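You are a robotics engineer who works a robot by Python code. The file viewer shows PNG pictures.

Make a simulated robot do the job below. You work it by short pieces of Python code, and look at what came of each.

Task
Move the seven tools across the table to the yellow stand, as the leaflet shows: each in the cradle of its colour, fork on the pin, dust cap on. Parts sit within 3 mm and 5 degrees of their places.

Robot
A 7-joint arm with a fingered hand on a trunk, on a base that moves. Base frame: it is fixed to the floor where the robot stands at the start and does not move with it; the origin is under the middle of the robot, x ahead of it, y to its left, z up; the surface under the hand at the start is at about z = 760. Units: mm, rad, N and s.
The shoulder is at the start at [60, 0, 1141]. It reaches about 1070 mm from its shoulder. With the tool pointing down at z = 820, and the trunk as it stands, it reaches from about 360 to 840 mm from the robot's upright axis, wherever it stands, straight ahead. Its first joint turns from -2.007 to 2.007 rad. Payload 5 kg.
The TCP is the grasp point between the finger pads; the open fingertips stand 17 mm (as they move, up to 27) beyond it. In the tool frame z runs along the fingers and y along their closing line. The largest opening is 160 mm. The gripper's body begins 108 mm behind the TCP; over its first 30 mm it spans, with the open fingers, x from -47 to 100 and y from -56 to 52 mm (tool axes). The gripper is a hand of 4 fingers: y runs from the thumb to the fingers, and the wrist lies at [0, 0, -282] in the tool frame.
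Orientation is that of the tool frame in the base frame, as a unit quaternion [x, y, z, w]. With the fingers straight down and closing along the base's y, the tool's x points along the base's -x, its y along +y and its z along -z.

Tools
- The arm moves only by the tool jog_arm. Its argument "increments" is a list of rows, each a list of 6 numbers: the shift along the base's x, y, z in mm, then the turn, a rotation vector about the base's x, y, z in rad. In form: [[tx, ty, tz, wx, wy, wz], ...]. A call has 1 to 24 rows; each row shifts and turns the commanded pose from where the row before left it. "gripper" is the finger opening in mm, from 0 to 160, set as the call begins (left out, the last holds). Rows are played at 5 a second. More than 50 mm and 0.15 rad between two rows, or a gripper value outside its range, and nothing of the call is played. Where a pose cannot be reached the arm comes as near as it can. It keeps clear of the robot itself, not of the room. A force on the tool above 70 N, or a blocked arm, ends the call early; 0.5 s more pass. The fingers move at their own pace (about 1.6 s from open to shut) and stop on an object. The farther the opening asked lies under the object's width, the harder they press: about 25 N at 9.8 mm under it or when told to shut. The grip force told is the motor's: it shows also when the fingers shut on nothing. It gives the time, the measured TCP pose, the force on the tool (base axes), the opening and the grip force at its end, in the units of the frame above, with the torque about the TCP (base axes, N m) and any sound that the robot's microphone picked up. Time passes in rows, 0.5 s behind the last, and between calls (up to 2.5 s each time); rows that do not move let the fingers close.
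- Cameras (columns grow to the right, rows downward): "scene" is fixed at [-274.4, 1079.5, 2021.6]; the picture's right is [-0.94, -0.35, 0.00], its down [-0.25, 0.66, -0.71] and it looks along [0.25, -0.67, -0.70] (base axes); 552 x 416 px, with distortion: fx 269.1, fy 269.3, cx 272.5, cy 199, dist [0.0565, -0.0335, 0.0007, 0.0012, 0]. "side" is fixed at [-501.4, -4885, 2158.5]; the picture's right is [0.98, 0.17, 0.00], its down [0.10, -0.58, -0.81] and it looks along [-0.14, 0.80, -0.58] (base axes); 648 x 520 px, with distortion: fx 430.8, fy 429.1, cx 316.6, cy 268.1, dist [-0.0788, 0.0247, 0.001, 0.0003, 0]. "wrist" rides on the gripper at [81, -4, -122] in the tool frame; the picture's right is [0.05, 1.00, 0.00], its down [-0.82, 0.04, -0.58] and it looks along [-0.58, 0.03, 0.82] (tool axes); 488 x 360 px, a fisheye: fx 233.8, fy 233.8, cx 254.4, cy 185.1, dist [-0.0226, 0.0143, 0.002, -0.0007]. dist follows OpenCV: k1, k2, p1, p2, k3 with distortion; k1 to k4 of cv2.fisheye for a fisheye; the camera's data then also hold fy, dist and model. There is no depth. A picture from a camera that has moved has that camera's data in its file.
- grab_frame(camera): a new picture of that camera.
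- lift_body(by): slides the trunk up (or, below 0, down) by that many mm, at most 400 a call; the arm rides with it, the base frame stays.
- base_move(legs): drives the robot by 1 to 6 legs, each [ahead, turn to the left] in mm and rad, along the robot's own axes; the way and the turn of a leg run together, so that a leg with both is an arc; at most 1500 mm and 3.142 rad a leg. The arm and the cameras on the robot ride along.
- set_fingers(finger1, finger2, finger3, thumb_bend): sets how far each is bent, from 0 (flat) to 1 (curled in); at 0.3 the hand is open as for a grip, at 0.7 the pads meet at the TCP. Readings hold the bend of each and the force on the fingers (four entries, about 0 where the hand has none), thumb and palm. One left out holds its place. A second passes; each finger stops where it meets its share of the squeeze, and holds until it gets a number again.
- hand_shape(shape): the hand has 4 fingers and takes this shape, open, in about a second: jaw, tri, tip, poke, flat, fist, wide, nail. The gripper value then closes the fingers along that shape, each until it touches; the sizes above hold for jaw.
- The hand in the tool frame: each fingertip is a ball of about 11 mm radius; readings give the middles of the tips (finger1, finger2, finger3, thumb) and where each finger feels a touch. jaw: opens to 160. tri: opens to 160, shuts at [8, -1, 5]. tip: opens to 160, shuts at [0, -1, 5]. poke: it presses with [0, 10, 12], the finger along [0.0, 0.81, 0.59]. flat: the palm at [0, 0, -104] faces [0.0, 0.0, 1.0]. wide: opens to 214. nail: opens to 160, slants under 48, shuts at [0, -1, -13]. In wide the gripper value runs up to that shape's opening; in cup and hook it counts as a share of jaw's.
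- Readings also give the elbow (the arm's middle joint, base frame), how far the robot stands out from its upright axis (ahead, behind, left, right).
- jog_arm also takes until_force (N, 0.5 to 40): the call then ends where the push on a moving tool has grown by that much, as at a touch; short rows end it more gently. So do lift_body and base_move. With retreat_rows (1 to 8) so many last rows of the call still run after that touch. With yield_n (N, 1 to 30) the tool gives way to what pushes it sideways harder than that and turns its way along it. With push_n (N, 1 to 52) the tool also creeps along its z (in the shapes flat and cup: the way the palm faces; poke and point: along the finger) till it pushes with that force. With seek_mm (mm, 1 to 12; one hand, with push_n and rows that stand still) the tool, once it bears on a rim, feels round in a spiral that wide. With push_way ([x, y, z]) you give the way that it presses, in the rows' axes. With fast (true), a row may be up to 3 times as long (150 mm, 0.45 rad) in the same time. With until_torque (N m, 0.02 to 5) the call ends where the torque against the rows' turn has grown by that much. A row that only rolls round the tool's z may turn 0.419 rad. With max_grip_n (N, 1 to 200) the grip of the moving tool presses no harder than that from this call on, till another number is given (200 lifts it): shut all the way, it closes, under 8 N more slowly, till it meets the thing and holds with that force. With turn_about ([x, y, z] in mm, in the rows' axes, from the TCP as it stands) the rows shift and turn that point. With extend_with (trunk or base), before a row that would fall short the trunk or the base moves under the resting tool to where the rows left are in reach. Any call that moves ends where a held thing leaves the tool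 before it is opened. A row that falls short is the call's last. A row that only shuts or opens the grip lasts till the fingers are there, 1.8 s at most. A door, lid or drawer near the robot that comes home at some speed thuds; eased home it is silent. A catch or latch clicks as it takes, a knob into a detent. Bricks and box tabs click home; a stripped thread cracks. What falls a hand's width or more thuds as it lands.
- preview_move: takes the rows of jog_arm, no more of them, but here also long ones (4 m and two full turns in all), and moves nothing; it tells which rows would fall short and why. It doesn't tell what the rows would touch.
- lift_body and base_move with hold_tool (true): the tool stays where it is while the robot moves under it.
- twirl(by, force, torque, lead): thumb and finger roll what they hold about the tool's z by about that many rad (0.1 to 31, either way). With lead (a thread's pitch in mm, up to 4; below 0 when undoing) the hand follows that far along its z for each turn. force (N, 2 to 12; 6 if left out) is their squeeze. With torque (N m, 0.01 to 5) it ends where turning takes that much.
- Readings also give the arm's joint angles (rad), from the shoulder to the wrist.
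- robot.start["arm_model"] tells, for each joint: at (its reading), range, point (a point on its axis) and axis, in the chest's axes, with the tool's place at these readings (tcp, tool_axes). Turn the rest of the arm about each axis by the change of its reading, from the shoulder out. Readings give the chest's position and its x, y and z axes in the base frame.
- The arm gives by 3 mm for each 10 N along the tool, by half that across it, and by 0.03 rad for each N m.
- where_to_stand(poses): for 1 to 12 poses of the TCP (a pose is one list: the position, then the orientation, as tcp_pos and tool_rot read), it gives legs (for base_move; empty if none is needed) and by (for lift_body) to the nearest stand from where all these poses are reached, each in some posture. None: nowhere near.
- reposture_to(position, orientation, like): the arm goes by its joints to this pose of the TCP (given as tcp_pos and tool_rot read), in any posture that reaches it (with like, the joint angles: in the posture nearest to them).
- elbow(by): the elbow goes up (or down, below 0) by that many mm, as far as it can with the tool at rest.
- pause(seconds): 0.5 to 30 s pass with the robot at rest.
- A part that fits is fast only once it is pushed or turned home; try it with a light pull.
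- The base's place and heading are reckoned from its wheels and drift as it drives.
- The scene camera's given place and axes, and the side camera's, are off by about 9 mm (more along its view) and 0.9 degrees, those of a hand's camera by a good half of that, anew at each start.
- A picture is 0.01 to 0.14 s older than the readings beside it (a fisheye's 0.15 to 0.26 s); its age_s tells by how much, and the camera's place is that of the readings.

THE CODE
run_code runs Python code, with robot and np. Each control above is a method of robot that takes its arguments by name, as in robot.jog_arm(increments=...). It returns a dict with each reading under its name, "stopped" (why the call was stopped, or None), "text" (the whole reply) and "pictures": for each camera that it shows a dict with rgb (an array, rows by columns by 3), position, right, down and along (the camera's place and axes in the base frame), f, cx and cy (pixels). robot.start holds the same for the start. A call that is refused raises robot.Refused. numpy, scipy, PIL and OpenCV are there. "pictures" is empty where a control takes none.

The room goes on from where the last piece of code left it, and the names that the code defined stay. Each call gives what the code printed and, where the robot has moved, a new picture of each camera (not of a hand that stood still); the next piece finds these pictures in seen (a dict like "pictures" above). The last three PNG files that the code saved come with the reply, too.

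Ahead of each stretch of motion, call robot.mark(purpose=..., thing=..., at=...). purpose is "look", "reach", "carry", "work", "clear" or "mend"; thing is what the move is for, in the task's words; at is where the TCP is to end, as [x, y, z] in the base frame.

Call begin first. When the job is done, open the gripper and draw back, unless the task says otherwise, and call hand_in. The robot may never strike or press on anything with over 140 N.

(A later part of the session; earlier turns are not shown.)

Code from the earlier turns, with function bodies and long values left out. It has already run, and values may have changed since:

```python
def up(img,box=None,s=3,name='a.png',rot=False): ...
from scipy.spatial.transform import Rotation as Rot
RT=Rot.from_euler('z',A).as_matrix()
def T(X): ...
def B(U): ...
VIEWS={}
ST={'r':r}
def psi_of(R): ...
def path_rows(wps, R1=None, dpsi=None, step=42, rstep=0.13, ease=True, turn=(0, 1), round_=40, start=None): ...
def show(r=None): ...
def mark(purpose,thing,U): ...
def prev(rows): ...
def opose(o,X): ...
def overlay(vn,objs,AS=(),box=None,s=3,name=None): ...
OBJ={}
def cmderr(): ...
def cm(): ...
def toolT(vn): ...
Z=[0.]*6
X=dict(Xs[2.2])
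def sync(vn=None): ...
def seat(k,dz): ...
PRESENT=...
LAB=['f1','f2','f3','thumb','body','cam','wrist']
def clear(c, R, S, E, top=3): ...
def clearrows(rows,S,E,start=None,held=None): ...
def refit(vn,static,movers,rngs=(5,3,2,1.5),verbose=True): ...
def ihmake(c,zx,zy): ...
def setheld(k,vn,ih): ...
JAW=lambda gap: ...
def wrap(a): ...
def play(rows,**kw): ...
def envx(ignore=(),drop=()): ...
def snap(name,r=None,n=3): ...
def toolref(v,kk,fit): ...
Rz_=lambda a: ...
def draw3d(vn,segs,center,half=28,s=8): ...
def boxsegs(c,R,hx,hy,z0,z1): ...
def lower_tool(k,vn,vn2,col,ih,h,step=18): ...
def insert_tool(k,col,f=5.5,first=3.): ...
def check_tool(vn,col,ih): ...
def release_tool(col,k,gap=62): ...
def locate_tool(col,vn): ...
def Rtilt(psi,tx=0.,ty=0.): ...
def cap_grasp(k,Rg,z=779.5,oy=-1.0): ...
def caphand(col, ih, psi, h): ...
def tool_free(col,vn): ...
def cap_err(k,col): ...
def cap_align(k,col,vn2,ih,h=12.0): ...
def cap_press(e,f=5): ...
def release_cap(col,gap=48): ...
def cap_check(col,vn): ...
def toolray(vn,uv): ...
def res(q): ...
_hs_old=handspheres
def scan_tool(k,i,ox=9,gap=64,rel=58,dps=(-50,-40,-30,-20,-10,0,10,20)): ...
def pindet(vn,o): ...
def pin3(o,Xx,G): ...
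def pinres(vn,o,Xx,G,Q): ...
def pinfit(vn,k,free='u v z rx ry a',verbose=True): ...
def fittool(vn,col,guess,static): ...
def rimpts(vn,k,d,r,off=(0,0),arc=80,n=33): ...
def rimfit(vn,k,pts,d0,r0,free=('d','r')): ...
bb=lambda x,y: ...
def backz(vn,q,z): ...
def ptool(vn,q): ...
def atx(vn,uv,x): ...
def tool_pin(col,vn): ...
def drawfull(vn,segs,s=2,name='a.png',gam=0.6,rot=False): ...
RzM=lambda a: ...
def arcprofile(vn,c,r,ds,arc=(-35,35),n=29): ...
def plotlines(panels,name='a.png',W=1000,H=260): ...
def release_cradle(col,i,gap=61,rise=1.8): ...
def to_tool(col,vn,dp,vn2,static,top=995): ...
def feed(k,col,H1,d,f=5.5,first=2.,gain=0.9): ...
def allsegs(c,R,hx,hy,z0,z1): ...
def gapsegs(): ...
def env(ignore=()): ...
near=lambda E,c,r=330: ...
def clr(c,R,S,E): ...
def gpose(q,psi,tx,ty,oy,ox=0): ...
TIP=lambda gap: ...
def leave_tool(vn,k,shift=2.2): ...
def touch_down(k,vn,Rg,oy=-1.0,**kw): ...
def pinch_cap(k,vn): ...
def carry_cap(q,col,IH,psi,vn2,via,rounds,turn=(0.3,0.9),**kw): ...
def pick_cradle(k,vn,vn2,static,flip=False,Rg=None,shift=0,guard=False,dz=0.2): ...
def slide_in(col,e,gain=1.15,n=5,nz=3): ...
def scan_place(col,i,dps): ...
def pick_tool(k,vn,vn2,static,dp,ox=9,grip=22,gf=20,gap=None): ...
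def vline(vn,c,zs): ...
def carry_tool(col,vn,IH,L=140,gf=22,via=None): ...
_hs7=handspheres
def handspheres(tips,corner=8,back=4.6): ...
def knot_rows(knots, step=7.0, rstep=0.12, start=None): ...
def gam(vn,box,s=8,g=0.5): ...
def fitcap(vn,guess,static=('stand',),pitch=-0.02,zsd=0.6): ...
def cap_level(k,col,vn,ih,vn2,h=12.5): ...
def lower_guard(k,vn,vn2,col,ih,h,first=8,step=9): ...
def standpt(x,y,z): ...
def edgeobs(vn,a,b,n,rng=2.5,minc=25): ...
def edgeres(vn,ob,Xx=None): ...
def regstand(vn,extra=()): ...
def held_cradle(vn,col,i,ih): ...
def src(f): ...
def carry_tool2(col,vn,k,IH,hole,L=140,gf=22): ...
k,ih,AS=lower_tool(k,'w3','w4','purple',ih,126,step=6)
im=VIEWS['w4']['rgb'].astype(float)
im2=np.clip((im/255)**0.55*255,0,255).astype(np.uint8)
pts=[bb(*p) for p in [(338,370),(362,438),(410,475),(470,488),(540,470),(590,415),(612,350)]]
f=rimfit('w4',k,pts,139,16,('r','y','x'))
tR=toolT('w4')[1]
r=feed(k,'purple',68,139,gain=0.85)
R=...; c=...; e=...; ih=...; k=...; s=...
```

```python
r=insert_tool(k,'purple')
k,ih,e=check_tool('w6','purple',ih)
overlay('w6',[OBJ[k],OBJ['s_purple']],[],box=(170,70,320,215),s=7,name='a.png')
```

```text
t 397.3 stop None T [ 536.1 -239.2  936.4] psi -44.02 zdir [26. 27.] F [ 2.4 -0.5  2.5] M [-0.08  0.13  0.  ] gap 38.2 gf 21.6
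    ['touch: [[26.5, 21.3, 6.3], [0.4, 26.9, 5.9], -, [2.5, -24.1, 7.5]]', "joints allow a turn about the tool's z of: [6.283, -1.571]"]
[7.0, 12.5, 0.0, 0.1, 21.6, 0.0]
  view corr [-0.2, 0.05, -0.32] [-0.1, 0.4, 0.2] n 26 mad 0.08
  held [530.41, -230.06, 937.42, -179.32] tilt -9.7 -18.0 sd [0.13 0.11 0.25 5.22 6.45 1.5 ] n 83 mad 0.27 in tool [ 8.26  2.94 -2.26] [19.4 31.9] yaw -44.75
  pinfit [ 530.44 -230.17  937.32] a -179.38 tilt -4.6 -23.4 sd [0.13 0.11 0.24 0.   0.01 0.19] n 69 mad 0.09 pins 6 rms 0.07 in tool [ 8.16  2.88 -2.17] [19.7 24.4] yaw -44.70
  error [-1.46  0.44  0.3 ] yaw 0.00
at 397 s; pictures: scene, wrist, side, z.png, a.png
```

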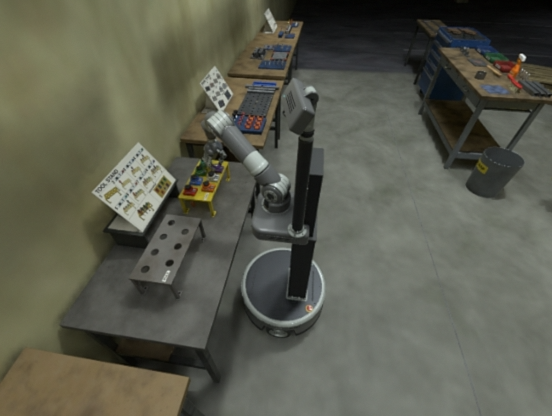

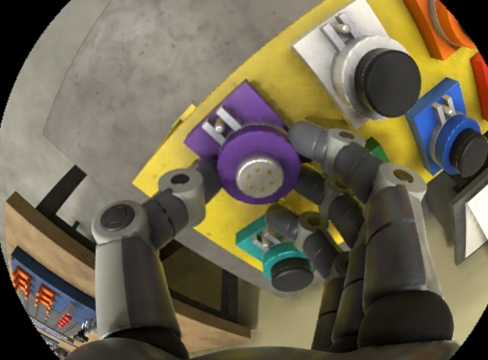

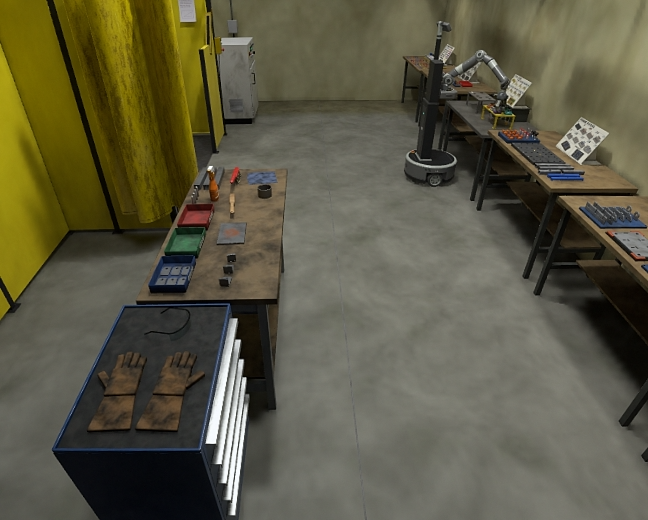

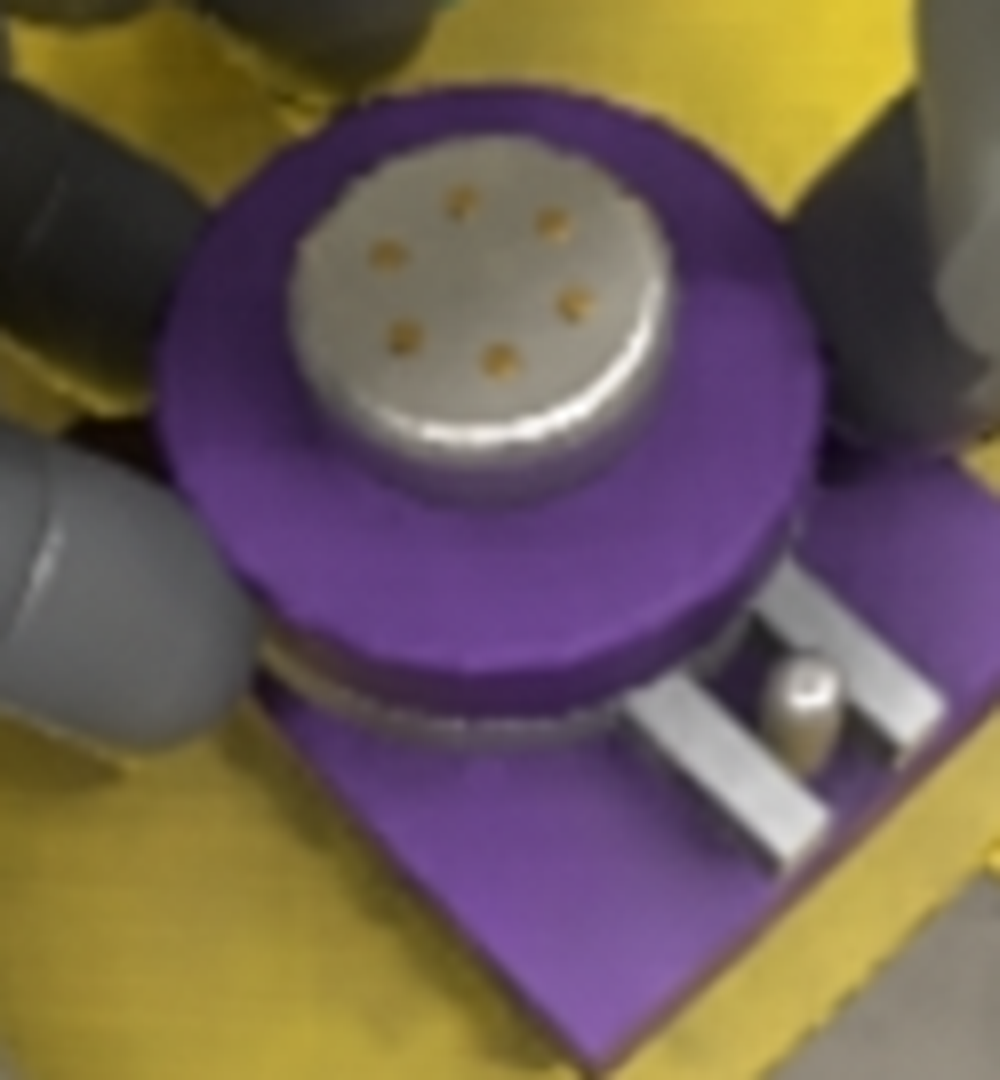

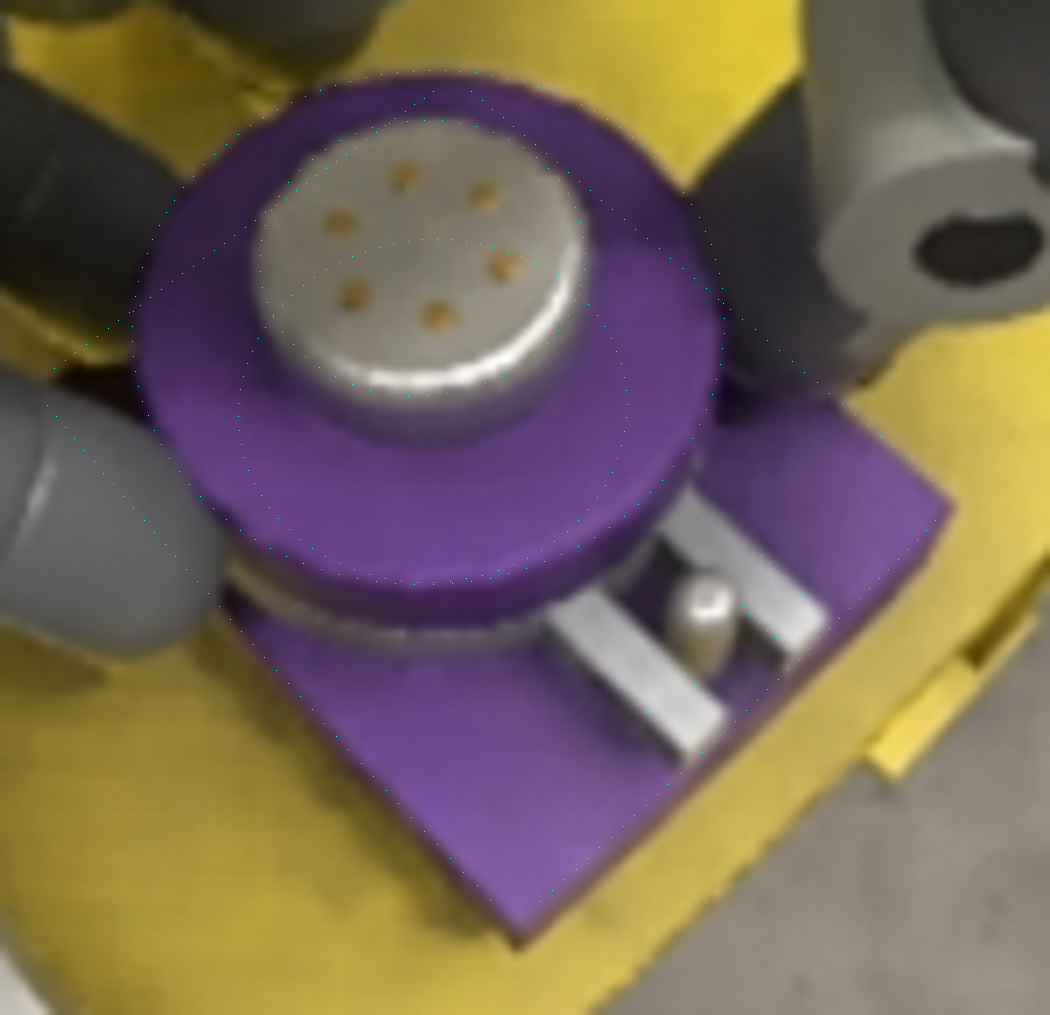

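```python
release_tool('purple',k,gap=62)
ihs=tool_pin('purple','w7')
overlay('w7',[OBJ['st_purple'],OBJ['s_purple']],[],box=(170,70,320,215),s=7,name='a.png')
```

```text
t 398.9 stop None T [ 536.2 -239.2  936.3] psi -44.02 zdir [27. 29.] F [-0.   1.3 -0.6] M [-0.02 -0.03  0.  ] gap 62.0 gf 0.1
    ['mean force: [0.13, 0.28, -0.24]', "joints allow a turn about the tool's z of: [6.283, -1.571]"]
None
  pinfit [ 531.29 -230.26  936.23] a -179.66 tilt 0 0 sd [0.1  0.07 0.16 0.1 ] n 115 mad 0.21 pins 6 rms 0.07 in tool [ 7.62  3.52 -1.27] [ 0.9 38.1] yaw -44.38
  seated tool [-0.62  0.35 -0.79] yaw -0.28
at 399 s; pictures: scene, wrist, side, a.png
```

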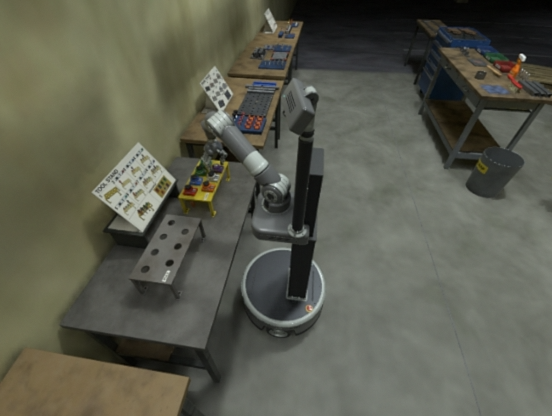

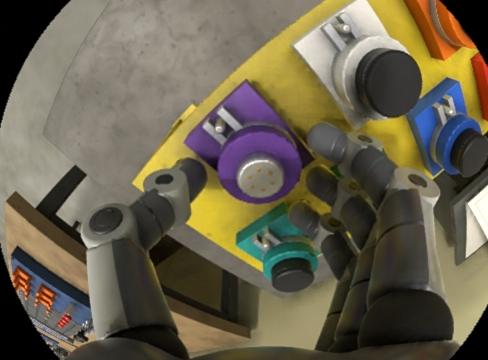

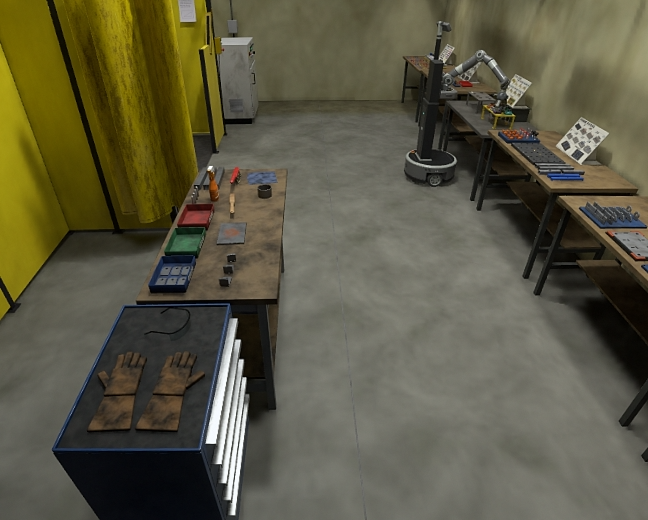

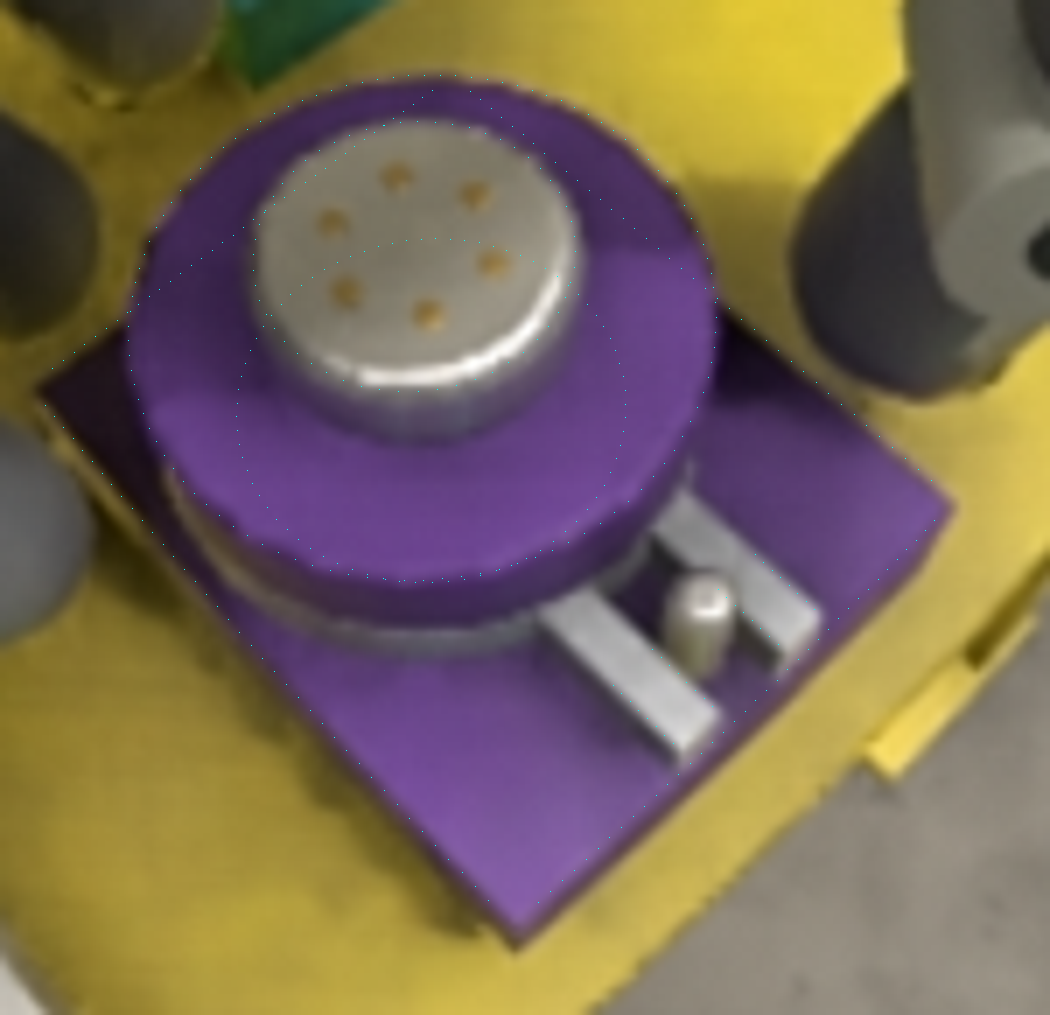

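```python
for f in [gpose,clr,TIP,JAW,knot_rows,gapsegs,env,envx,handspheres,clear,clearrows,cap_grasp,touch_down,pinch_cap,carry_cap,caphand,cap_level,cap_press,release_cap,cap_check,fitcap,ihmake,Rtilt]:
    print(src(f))
print(PRESENT, opose(OBJ['p3'],X)[0])
```

```text
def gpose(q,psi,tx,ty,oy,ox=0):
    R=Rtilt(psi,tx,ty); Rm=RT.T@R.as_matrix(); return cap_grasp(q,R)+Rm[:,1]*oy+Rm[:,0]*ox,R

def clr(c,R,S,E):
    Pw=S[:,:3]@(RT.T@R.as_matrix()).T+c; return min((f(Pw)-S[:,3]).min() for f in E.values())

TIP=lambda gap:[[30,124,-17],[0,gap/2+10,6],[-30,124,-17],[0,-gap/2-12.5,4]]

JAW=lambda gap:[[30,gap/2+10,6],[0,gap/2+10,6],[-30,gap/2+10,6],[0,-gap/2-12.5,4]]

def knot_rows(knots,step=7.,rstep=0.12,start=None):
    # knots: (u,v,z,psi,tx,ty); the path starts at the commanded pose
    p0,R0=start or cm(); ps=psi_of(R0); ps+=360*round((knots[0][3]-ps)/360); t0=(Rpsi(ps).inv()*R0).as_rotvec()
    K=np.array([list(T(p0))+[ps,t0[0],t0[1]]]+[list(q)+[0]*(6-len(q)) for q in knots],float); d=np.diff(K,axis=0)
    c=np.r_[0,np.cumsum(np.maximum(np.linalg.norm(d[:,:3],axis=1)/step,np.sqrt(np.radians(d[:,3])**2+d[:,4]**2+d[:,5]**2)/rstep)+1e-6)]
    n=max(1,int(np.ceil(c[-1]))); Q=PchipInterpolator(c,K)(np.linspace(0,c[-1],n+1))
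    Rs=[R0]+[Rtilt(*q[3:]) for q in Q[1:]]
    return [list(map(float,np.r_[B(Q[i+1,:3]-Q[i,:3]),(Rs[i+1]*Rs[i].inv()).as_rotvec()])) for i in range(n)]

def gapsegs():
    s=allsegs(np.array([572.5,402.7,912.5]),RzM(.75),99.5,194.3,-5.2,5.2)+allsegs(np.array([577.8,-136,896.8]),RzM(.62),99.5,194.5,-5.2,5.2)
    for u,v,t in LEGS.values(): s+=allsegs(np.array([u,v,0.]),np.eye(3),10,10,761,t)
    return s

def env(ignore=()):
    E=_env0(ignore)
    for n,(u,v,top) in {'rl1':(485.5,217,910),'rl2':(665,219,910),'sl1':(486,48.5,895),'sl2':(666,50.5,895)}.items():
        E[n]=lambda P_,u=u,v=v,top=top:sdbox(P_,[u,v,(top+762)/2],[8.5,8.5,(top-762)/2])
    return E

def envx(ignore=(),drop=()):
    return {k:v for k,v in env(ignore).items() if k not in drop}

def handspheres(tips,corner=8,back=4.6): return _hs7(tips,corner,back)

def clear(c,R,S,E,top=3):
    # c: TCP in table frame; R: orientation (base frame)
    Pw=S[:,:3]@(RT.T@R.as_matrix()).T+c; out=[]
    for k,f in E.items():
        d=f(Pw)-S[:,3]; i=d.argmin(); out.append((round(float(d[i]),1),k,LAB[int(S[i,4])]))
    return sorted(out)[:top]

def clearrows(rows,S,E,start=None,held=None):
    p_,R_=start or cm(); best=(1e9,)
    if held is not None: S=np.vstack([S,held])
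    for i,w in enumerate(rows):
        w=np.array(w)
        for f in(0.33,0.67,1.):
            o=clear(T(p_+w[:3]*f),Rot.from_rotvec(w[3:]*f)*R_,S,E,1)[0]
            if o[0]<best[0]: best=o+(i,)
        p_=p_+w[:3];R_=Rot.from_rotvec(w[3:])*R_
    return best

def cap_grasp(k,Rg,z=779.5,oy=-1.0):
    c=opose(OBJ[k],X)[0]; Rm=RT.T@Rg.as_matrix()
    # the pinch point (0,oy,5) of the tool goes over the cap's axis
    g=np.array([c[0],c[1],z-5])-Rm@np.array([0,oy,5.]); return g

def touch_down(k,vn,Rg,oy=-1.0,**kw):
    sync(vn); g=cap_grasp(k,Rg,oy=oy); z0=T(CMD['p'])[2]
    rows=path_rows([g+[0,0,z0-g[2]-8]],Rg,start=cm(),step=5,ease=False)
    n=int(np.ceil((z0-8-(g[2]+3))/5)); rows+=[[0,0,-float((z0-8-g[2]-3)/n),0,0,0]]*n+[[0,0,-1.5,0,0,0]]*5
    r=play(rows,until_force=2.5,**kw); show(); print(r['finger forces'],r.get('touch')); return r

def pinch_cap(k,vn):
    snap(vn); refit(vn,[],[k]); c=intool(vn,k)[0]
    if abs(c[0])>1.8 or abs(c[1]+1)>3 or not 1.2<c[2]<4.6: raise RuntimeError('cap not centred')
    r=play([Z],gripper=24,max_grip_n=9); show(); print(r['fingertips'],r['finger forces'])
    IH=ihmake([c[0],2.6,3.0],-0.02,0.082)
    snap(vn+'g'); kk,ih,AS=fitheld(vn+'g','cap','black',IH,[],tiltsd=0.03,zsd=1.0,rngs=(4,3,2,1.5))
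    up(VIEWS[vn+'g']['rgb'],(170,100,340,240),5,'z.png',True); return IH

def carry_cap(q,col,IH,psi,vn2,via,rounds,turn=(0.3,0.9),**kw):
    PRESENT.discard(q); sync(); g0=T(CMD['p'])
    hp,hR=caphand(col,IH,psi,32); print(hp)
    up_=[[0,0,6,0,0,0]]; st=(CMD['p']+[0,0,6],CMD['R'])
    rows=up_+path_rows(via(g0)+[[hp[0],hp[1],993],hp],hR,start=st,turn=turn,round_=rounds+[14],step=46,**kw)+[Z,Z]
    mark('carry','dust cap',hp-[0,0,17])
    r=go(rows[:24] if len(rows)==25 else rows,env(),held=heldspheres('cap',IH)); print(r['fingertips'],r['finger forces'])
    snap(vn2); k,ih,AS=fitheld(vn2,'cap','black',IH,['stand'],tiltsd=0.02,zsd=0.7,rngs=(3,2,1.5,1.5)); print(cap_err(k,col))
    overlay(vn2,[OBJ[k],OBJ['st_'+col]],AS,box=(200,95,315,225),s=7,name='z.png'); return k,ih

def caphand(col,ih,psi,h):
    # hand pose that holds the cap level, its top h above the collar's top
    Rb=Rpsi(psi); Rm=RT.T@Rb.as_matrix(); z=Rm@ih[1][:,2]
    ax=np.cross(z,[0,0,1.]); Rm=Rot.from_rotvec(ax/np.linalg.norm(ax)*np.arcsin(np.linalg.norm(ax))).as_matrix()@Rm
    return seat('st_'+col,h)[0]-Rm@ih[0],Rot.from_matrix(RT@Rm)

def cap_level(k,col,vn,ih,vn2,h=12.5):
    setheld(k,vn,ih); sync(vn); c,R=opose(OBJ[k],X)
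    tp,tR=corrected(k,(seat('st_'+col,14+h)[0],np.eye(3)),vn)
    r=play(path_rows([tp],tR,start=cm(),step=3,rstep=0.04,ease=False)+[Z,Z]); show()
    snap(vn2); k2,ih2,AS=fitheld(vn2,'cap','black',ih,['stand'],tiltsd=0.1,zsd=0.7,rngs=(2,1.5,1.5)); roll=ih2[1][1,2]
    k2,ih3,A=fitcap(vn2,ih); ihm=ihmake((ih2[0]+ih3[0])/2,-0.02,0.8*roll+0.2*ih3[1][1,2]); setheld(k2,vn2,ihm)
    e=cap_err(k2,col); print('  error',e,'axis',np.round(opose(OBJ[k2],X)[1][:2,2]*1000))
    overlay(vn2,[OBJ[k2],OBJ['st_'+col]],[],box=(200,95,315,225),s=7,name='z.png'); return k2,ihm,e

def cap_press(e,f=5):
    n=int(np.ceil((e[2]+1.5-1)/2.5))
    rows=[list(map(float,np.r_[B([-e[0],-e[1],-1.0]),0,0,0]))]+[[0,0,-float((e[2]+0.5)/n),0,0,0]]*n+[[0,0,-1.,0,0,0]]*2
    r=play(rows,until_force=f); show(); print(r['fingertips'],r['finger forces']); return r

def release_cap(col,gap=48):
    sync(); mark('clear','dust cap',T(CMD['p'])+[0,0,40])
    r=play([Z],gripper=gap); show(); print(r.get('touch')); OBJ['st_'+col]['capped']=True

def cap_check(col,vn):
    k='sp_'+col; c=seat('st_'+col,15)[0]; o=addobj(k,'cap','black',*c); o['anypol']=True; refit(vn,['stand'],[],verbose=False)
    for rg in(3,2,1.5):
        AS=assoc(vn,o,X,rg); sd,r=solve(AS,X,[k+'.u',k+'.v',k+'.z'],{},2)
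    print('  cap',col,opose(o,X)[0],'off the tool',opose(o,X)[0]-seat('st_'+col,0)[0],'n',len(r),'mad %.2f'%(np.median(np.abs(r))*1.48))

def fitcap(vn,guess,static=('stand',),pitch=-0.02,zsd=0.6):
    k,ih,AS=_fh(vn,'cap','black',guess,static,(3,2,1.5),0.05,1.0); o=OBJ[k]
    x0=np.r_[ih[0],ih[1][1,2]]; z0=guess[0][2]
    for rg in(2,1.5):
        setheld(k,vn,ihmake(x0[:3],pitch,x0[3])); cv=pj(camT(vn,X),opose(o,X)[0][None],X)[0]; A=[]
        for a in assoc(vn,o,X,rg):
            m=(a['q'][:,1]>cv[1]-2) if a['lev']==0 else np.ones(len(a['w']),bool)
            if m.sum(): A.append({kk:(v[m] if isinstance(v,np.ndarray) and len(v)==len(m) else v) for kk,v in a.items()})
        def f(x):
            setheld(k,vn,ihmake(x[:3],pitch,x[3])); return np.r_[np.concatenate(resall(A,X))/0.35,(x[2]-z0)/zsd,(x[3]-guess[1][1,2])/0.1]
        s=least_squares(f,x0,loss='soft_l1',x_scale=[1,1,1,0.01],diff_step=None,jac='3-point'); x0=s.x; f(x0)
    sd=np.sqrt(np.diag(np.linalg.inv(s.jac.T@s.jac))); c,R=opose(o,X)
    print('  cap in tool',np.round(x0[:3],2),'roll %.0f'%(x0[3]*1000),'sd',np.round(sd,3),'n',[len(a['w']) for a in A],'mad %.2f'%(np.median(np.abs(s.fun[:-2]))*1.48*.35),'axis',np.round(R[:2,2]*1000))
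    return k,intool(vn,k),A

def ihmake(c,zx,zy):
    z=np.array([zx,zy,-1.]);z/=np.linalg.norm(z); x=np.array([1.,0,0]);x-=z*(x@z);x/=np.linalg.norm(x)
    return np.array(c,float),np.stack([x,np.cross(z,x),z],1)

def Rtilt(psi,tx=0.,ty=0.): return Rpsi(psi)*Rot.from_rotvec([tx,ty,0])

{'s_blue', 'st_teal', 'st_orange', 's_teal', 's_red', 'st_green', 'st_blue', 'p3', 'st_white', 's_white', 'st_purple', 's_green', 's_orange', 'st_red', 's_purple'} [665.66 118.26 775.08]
at 399 s; pictures: none, as the robot has not moved
```

```python
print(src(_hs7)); 
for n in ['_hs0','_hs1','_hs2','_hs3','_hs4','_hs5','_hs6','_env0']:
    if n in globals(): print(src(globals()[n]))
print(LAB)
E=env(('p3',)); print(E.keys())
for nm,(psi,tx,ty,oy,S) in {'a':(-114,-0.01,-0.007,0,handspheres(JAW(46))),'b':(-268,-0.044,0.25,3.9,handspheres(TIP(46)))}.items():
    c,R=gpose('p3',psi,tx,ty,oy); print(nm,c,clear(c,R,S,E,6))
```

```text
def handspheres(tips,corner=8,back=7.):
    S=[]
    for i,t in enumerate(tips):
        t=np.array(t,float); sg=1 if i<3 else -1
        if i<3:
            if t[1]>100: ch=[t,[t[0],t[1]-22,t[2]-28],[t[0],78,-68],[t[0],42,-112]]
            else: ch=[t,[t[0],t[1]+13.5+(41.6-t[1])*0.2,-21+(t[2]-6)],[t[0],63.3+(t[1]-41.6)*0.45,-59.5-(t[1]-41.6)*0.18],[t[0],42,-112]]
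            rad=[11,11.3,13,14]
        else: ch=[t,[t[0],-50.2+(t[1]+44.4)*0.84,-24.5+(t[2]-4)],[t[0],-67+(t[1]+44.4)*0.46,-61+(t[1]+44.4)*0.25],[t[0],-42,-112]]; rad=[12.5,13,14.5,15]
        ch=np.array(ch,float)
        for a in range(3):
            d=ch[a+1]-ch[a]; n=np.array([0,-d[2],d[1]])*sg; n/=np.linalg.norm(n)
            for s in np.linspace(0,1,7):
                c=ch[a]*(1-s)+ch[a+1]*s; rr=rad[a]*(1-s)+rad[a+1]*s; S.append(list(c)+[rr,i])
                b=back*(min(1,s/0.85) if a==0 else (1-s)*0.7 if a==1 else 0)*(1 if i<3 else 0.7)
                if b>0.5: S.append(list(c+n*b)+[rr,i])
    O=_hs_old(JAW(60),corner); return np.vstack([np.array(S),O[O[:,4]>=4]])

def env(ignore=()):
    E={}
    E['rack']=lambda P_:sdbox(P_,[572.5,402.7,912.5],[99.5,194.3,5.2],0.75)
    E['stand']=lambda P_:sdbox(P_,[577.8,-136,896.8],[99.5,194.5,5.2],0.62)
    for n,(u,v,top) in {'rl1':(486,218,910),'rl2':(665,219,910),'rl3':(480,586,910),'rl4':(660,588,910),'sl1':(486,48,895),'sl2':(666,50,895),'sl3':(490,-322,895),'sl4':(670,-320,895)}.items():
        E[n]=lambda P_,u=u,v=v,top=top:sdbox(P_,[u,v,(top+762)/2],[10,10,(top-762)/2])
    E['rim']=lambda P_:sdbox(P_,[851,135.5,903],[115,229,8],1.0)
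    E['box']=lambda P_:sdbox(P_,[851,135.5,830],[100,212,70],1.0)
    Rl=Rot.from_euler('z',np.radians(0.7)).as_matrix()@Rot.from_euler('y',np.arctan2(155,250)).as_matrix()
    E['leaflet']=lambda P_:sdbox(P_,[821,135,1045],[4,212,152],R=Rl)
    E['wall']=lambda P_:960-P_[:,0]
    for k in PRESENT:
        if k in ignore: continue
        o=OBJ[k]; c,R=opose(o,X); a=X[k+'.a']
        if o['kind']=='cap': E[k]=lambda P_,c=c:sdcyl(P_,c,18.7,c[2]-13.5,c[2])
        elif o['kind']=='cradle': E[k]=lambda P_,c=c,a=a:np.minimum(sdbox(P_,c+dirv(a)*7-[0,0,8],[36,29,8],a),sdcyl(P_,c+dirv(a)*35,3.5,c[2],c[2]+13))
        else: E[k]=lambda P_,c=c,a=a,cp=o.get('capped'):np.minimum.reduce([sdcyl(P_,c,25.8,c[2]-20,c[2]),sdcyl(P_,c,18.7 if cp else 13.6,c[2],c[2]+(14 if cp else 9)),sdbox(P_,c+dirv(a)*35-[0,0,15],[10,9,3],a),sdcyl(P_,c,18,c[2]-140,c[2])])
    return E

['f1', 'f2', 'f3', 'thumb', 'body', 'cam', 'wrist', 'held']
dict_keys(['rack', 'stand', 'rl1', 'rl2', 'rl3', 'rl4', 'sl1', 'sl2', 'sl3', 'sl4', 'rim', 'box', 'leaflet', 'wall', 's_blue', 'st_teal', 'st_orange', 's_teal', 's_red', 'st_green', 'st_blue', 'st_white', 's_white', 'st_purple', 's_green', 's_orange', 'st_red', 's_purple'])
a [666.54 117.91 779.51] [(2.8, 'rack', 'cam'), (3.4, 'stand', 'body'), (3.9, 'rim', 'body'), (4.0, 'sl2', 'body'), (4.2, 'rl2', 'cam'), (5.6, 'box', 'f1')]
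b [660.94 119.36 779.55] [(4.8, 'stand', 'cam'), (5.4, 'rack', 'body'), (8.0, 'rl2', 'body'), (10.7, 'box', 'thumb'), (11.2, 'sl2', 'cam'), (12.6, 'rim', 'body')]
at 399 s; pictures: none, as the robot has not moved
```

```python
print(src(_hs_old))
from scipy.optimize import minimize
E=env(); E0=env(('p3',))
near=['rack','stand','rl2','sl2','rim','box','leaflet','s_red','st_red','p3']
En={k_:E[k_] for k_ in near}; En0={k_:E[k_] for k_ in near if k_!='p3'}
TIP2=lambda gap:[[30,112,-6],[0,gap/2+10,6],[-30,112,-6],[0,-gap/2-12.5,4]]
S=handspheres(TIP2(46))
for ty in (0.2,0.22,0.235,0.25,0.27):
  for psi in (-262,-268,-274):
    c,R=gpose('p3',psi,-0.02,ty,1.5); c=c-[0,0,1.5]; print(ty,psi,c,clear(c,R,S,En0,5))
```

```text
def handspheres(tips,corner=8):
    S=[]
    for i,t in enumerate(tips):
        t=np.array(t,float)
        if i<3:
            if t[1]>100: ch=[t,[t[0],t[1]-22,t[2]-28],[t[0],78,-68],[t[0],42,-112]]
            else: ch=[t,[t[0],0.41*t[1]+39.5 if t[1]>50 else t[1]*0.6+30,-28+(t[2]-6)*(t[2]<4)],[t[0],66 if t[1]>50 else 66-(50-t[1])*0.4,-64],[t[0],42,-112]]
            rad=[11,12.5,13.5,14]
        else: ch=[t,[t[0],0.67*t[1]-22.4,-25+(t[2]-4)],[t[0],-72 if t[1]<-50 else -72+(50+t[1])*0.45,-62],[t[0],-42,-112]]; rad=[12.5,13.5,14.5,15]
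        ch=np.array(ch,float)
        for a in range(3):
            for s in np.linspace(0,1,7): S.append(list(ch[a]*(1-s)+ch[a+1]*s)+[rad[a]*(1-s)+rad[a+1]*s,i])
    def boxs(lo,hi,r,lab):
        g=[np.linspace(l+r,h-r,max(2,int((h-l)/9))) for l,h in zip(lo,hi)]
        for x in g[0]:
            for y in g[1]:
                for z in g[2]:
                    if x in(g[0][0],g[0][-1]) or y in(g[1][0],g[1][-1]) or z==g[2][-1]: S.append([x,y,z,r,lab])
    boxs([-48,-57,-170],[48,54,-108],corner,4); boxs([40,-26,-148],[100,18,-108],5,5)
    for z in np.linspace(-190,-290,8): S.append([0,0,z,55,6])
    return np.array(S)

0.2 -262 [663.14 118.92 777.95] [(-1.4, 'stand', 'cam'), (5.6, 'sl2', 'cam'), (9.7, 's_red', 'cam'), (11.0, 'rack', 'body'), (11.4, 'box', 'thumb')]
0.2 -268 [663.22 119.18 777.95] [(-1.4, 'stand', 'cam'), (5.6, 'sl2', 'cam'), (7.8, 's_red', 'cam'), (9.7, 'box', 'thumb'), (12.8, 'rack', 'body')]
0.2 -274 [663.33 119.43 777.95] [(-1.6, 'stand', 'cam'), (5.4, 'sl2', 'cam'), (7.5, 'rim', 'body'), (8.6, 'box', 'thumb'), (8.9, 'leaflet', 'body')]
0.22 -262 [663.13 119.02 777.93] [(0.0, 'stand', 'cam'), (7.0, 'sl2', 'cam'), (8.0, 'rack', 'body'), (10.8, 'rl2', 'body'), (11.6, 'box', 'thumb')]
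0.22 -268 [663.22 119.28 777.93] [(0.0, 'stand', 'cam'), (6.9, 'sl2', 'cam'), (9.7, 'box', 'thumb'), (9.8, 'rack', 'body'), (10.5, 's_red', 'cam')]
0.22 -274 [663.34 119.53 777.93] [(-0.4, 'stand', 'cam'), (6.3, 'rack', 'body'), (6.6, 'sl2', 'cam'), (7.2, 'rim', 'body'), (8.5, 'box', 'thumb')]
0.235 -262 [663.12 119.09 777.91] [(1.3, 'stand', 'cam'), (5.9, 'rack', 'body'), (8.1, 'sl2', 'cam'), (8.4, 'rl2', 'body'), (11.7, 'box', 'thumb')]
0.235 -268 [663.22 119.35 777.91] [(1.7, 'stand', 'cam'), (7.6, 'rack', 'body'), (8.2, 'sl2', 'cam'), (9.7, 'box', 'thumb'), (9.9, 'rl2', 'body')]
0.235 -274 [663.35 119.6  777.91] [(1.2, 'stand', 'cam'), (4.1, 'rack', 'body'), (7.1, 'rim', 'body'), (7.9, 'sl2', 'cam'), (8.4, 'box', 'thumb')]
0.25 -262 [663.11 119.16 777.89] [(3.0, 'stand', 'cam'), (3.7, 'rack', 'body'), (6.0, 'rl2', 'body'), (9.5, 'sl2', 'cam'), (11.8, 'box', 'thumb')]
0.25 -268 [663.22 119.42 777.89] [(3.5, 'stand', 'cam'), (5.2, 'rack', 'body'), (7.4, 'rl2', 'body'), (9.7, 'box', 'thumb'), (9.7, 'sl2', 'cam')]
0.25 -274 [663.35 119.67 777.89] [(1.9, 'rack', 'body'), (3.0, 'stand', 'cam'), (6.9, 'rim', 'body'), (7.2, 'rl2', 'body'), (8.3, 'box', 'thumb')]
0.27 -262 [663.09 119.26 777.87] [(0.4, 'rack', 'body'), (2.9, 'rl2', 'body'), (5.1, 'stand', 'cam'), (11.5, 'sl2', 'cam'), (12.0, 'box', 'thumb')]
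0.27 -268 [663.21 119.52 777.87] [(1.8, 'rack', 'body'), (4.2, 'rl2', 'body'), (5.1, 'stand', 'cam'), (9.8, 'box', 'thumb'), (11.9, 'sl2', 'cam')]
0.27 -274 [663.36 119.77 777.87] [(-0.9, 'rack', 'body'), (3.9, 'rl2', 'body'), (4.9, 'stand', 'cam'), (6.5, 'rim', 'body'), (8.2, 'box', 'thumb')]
at 399 s; pictures: none, as the robot has not moved
```

```python
PSI,TX,TY=-267,-0.02,0.235
c0,Rg=gpose('p3',PSI,TX,TY,1.0); print(c0)
Rm=RT.T@Rg.as_matrix(); Pl=S[:,:3]@Rm.T
for z in [790,800,810,820,830,840,850,860,870,885,900,920,940,960,1000]:
    best=[]
    for du in np.arange(-40,3,2.):
        for dv in np.arange(-6,36,2.):
            c=np.array([c0[0]+du,c0[1]+dv,z]); cl=min((f(Pl+c)-S[:,3]).min() for f in En.values())
            best.append((min(cl,18)-0.08*np.hypot(du,dv),cl,du,dv))
    b=max(best); print(z,np.round(b[1:],1),clear(np.array([c0[0]+b[2],c0[1]+b[3],z]),Rg,S,En,3))
```

```text
[663.7  119.33 779.4 ]
790 [ 7.1  2.  -6. ] [(7.1, 'p3', 'f2'), (7.6, 'box', 'thumb'), (8.2, 's_red', 'cam')]
800 [10.5 -4.   0. ] [(10.5, 'p3', 'thumb'), (11.7, 'rack', 'body'), (11.8, 'rim', 'thumb')]
810 [ 15.9 -14.   -4. ] [(15.9, 'st_red', 'cam'), (17.4, 'rim', 'thumb'), (17.5, 'rack', 'body')]
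820 [ 18.8 -20.   -4. ] [(18.8, 'st_red', 'cam'), (19.3, 'rack', 'body'), (19.5, 'rim', 'thumb')]
830 [ 17.9 -22.   -4. ] [(17.9, 'rim', 'thumb'), (22.4, 'st_red', 'cam'), (22.8, 'rack', 'body')]
840 [ 18.5 -24.    0. ] [(18.5, 'rim', 'thumb'), (25.3, 'stand', 'f1'), (25.6, 'leaflet', 'thumb')]
850 [ 18.5 -24.    0. ] [(18.5, 'rim', 'thumb'), (22.1, 'leaflet', 'thumb'), (22.8, 'stand', 'f1')]
860 [ 18.9 -24.    0. ] [(18.9, 'rim', 'thumb'), (20.1, 'leaflet', 'thumb'), (20.3, 'stand', 'f1')]
870 [ 19. -22.   2.] [(19.0, 'leaflet', 'thumb'), (19.7, 'stand', 'f1'), (19.9, 'rim', 'thumb')]
885 [ 18.4 -14.    2. ] [(18.4, 'leaflet', 'thumb'), (18.9, 'stand', 'f1'), (20.6, 'rim', 'thumb')]
900 [19.2 -6.   0. ] [(19.2, 'leaflet', 'thumb'), (19.7, 'stand', 'f1'), (21.3, 'rim', 'thumb')]
920 [21.8  0.   0. ] [(21.8, 'leaflet', 'thumb'), (23.3, 'rim', 'thumb'), (32.1, 'stand', 'f1')]
940 [29.8  0.   0. ] [(29.8, 'leaflet', 'thumb'), (31.9, 'rim', 'thumb'), (48.9, 'stand', 'f1')]
960 [40.  0.  0.] [(40.0, 'leaflet', 'thumb'), (45.4, 'rim', 'thumb'), (63.6, 'box', 'thumb')]
1000 [61.1  0.   0. ] [(61.1, 'leaflet', 'thumb'), (79.7, 'rim', 'thumb'), (90.5, 'st_red', 'f2')]
at 399 s; pictures: none, as the robot has not moved
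```

```python
up_,st=leave_tool('w7','st_purple',shift=3.0)
g=T(st[0]); print(g)
R1=Rtilt(-200,-0.01,0.03)
rows=up_+path_rows([[g[0]+3,g[1]+12,1012],[612,60,1012]],R1,dpsi=-200-psi_of(st[1]),start=st,turn=(0.03,1),round_=[28],step=45,rstep=0.145)
print(len(rows), max(np.linalg.norm(w[3:]) for w in rows))
E=env()
print(clearrows(rows[3:],handspheres(ST['r']['fingertips']),E,start=st))
print(prev(rows[:24]))
for nm,tp in (('open',[[30,124,-17],[0,91,6],[-30,124,-17],[0,-93,4]]),):
    print(clear(np.array([612,60,1012.]),R1,handspheres(tp),E))
```

```text
[ 536.44 -235.9   976.82]
24 0.1404169873595706
(27.5, 'st_white', 'f1', 0)
every row is in reach
fingertips at the last pose, as now bent (base frame): [[612.0, 134.0, 1005.0], [583.0, 138.0, 1005.0], [553.0, 145.0, 1004.0], [596.0, 224.0, 1006.0]]
[(55.4, 'st_red', 'f2'), (55.9, 'st_orange', 'f2'), (70.8, 's_red', 'f2')]
at 399 s; pictures: scene, wrist, side
```

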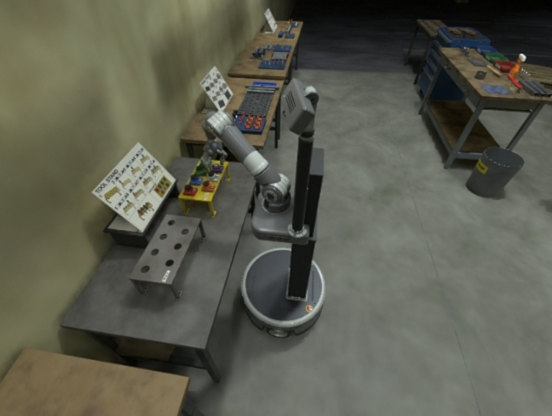

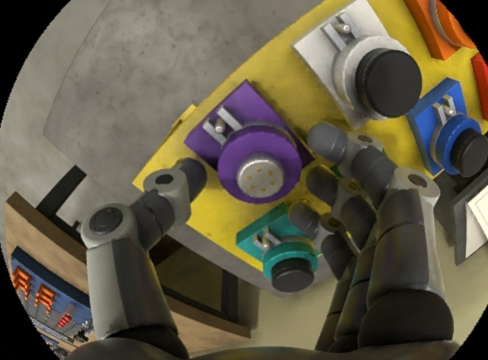

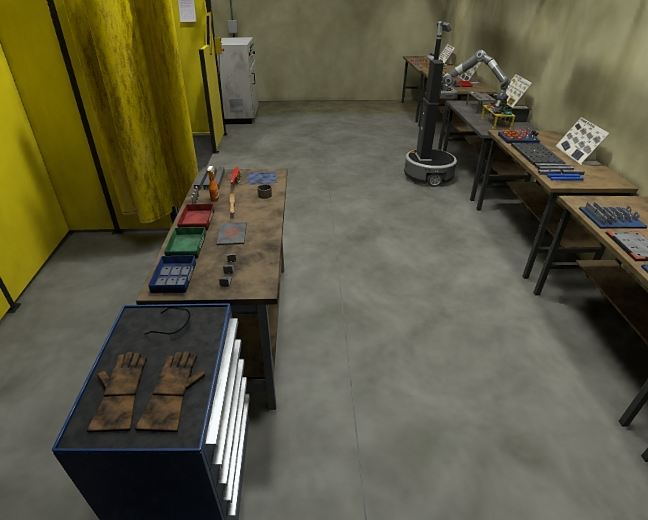

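```python
def coarse(knots,start=None):
    p0,R0=start or cm(); out=[]
    for q in knots:
        p=B(np.array(q[:3],float)); R=Rtilt(*q[3:]); out.append(list(map(float,np.r_[p-p0,(R*R0.inv()).as_rotvec()]))); p0,R0=p,R
    return out
kn=[(536,-236,1000,-44,0,0),(570,-100,1012,-120,0,0),(612,60,1012,-200,-0.01,0.03),(640,119,960,PSI,TX,TY),(640,119,820,PSI,TX,TY),(663.7,119.3,776,PSI,TX,TY),(640,119,820,PSI,TX,TY),(630,119,1000,PSI,TX,TY),(531,-230,1000,PSI,TX,TY),(531,-230,950,PSI,TX,TY)]
print(robot.preview_move(increments=coarse(kn))['text'])
```

```text
every row is in reach
fingertips at the last pose, as now bent (base frame): [[534.0, -161.0, 949.0], [526.0, -132.0, 943.0], [522.0, -103.0, 936.0], [610.0, -111.0, 944.0]]
at 399 s; pictures: scene, wrist, side
```

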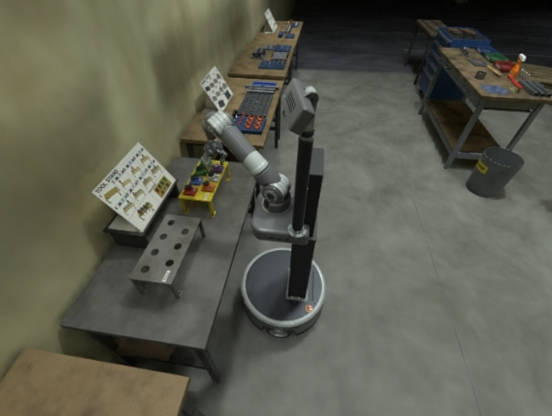

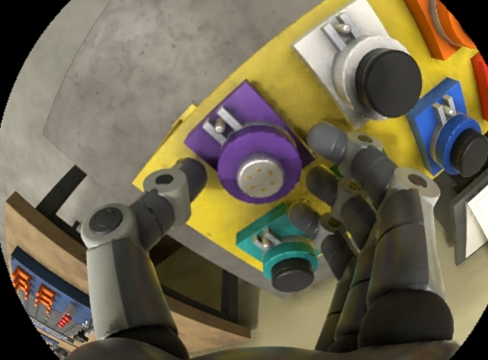

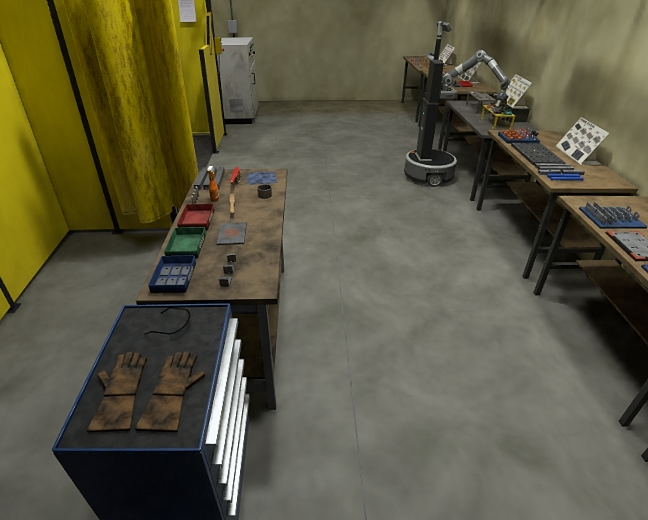

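```python
mark('reach','dust cap',c0)
r=play(rows); show(); cmderr()
if r['stopped']: raise RuntimeError('stopped')
r=robot.hand_shape(shape='tip'); ST['r']=r; show(); print(r['fingertips']); print(r['text'][:1500])
```

```text
t 404.3 stop None T [ 613.2   58.8 1010. ] psi 159.90 zdir [ 26. -18.] F [ 0.1 -0.1 -1.3] M [ 0.02 -0.    0.05] gap 61.9 gf 0.0
    ["joints allow a turn about the tool's z of: [3.316, -4.363]"]
   meas-cmd [ 1.24 -1.18 -2.  ] [ 1.9 -1.4 -1.8]
t 405.2 stop None T [ 613.2   58.8 1010.1] psi 159.90 zdir [ 26. -18.] F [ 0.3 -0.1  0.2] M [-0.02  0.02 -0.02] gap 159.5 gf 0.1
[[30.5, 119.8, -9.4], [-0.3, 89.1, 6.8], [-30.1, 119.0, -9.9], [0.2, -91.0, 5.6]]
t: 405.2
tcp_pos: [589.2, 179.9, 1010.1]
tool_rot: [0.997, -0.075, 0.015, 0.005]
force: [0.3, 0.0, 0.2]
ft_torque: [-0.02, 0.02, -0.02]
finger_gap: 159.5
grip_force: 0.1
shape: tip
bend: [0.05, 0.31, 0.06, 0.3]
finger forces: [0.1, 0.1, 0.0, 0.1, 0.0, 0.0]
fingertips: [[30.5, 119.8, -9.4], [-0.3, 89.1, 6.8], [-30.1, 119.0, -9.9], [0.2, -91.0, 5.6]]
joint angles: [-0.738, 1.005, -1.461, 1.756, 0.555, 1.611, 0.531]
elbow: [261.7, 411.2, 1349.2]
trunk travel left (down, up): [-753.0, 237.0]
robot x, y, heading: [-14.6, 152.4, 0.225]
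stands out: [698.0, 302.0, 345.0, 345.0]
chest position: [-16.4, 149.0, 1142.9]
chest axes: [[0.9744, 0.2247, -0.0001], [-0.2247, 0.9744, -0.0001], [0.0001, 0.0001, 1.0]]
at 405 s; pictures: scene, wrist, side
```

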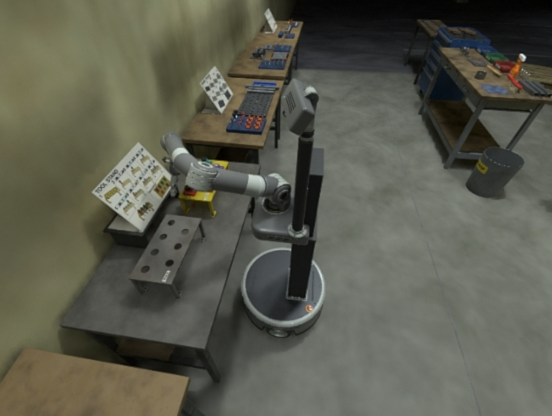

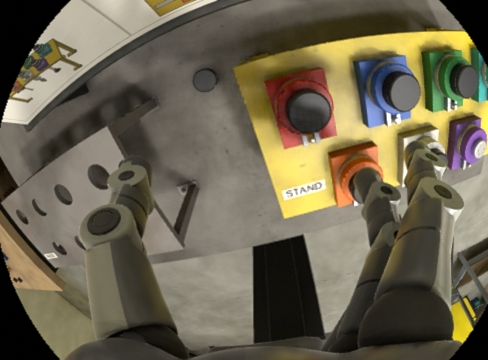

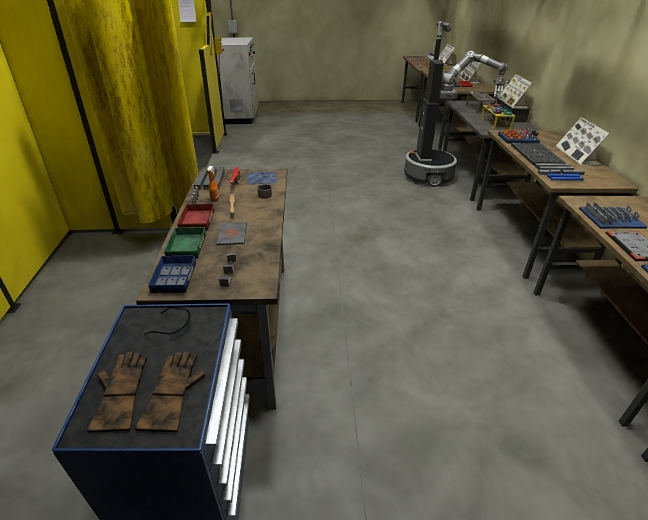

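```python
snap('x1'); print(opose(OBJ['p3'],X)[0]); refit('x1',['stand'],['p3']); 
drawfull('x1',gapsegs())
sync('x1')
tips=[[30.5,122,-11],[0,34,6],[-30,122,-11],[0,-36.5,4]]
S=handspheres(tips); E=env()
Rg=Rtilt(PSI,TX,TY)
rows=path_rows([[636,118,1000],[640,120,880]],Rg,start=cm(),dpsi=PSI+200,turn=(0,0.45),round_=[40],step=24,rstep=0.14)+[Z,Z]
print(len(rows),clearrows(rows,S,E), clearrows(rows[:10],handspheres([[30.5,122,-11],[0,91,6],[-30,122,-11],[0,-93,4]]),E))
p_,R_=cm()
for w in rows:
    p_=p_+w[:3];R_=Rot.from_rotvec(w[3:])*R_; print(np.round(T(p_)),round(psi_of(R_)),clear(T(p_),R_,S,E,2))
```

```text
[665.66 118.26 775.08]
  view corr [-1.33, -0.0, 0.34] [0.0, 1.8, -0.9] n 109 mad 0.15
   p3 [666.74, 118.69, 0.0] moved [1.08 0.42] n 31 in tool [ 23.8  -76.75 235.4 ]
18 (17.9, 'stand', 'f1', 15) (25.6, 'leaflet', 'thumb', 9)
[ 614.   63. 1010.] 157 [(45.2, 'st_red', 'f2'), (61.6, 'st_orange', 'f3')]
[ 616.   70. 1009.] 150 [(47.0, 'st_red', 'f2'), (62.0, 'st_orange', 'f3')]
[ 619.   77. 1007.] 144 [(49.8, 'st_red', 'f2'), (64.8, 'st_orange', 'f3')]
[ 622.   83. 1006.] 138 [(53.5, 'st_red', 'f2'), (68.0, 'st_orange', 'f1')]
[ 625.   90. 1004.] 131 [(57.8, 'st_red', 'f2'), (68.2, 'st_orange', 'f1')]
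[ 627.   96. 1002.] 125 [(62.3, 'st_red', 'f2'), (69.8, 'st_orange', 'f1')]
[630. 102. 998.] 119 [(66.9, 'st_red', 'f2'), (73.5, 'st_orange', 'f1')]
[632. 108. 993.] 112 [(71.3, 'st_red', 'f2'), (79.4, 'st_orange', 'f1')]
[634. 112. 987.] 106 [(75.3, 'st_red', 'f2'), (79.3, 'leaflet', 'thumb')]
[635. 115. 981.] 99 [(74.3, 'leaflet', 'thumb'), (77.5, 'st_red', 'f2')]
[636. 117. 972.] 93 [(68.9, 'leaflet', 'thumb'), (72.7, 'rim', 'thumb')]
[638. 119. 950.] 93 [(56.8, 'leaflet', 'thumb'), (58.5, 'rim', 'thumb')]
[638. 119. 927.] 93 [(42.6, 'stand', 'f1'), (47.1, 'leaflet', 'thumb')]
[639. 120. 905.] 93 [(25.7, 'stand', 'f1'), (37.0, 'leaflet', 'thumb')]
[640. 120. 888.] 93 [(18.5, 'stand', 'f1'), (28.2, 'leaflet', 'thumb')]
[640. 120. 880.] 93 [(18.0, 'stand', 'f1'), (23.9, 'leaflet', 'thumb')]
[640. 120. 880.] 93 [(18.0, 'stand', 'f1'), (23.9, 'leaflet', 'thumb')]
[640. 120. 880.] 93 [(18.0, 'stand', 'f1'), (23.9, 'leaflet', 'thumb')]
at 405 s; pictures: a.png
```

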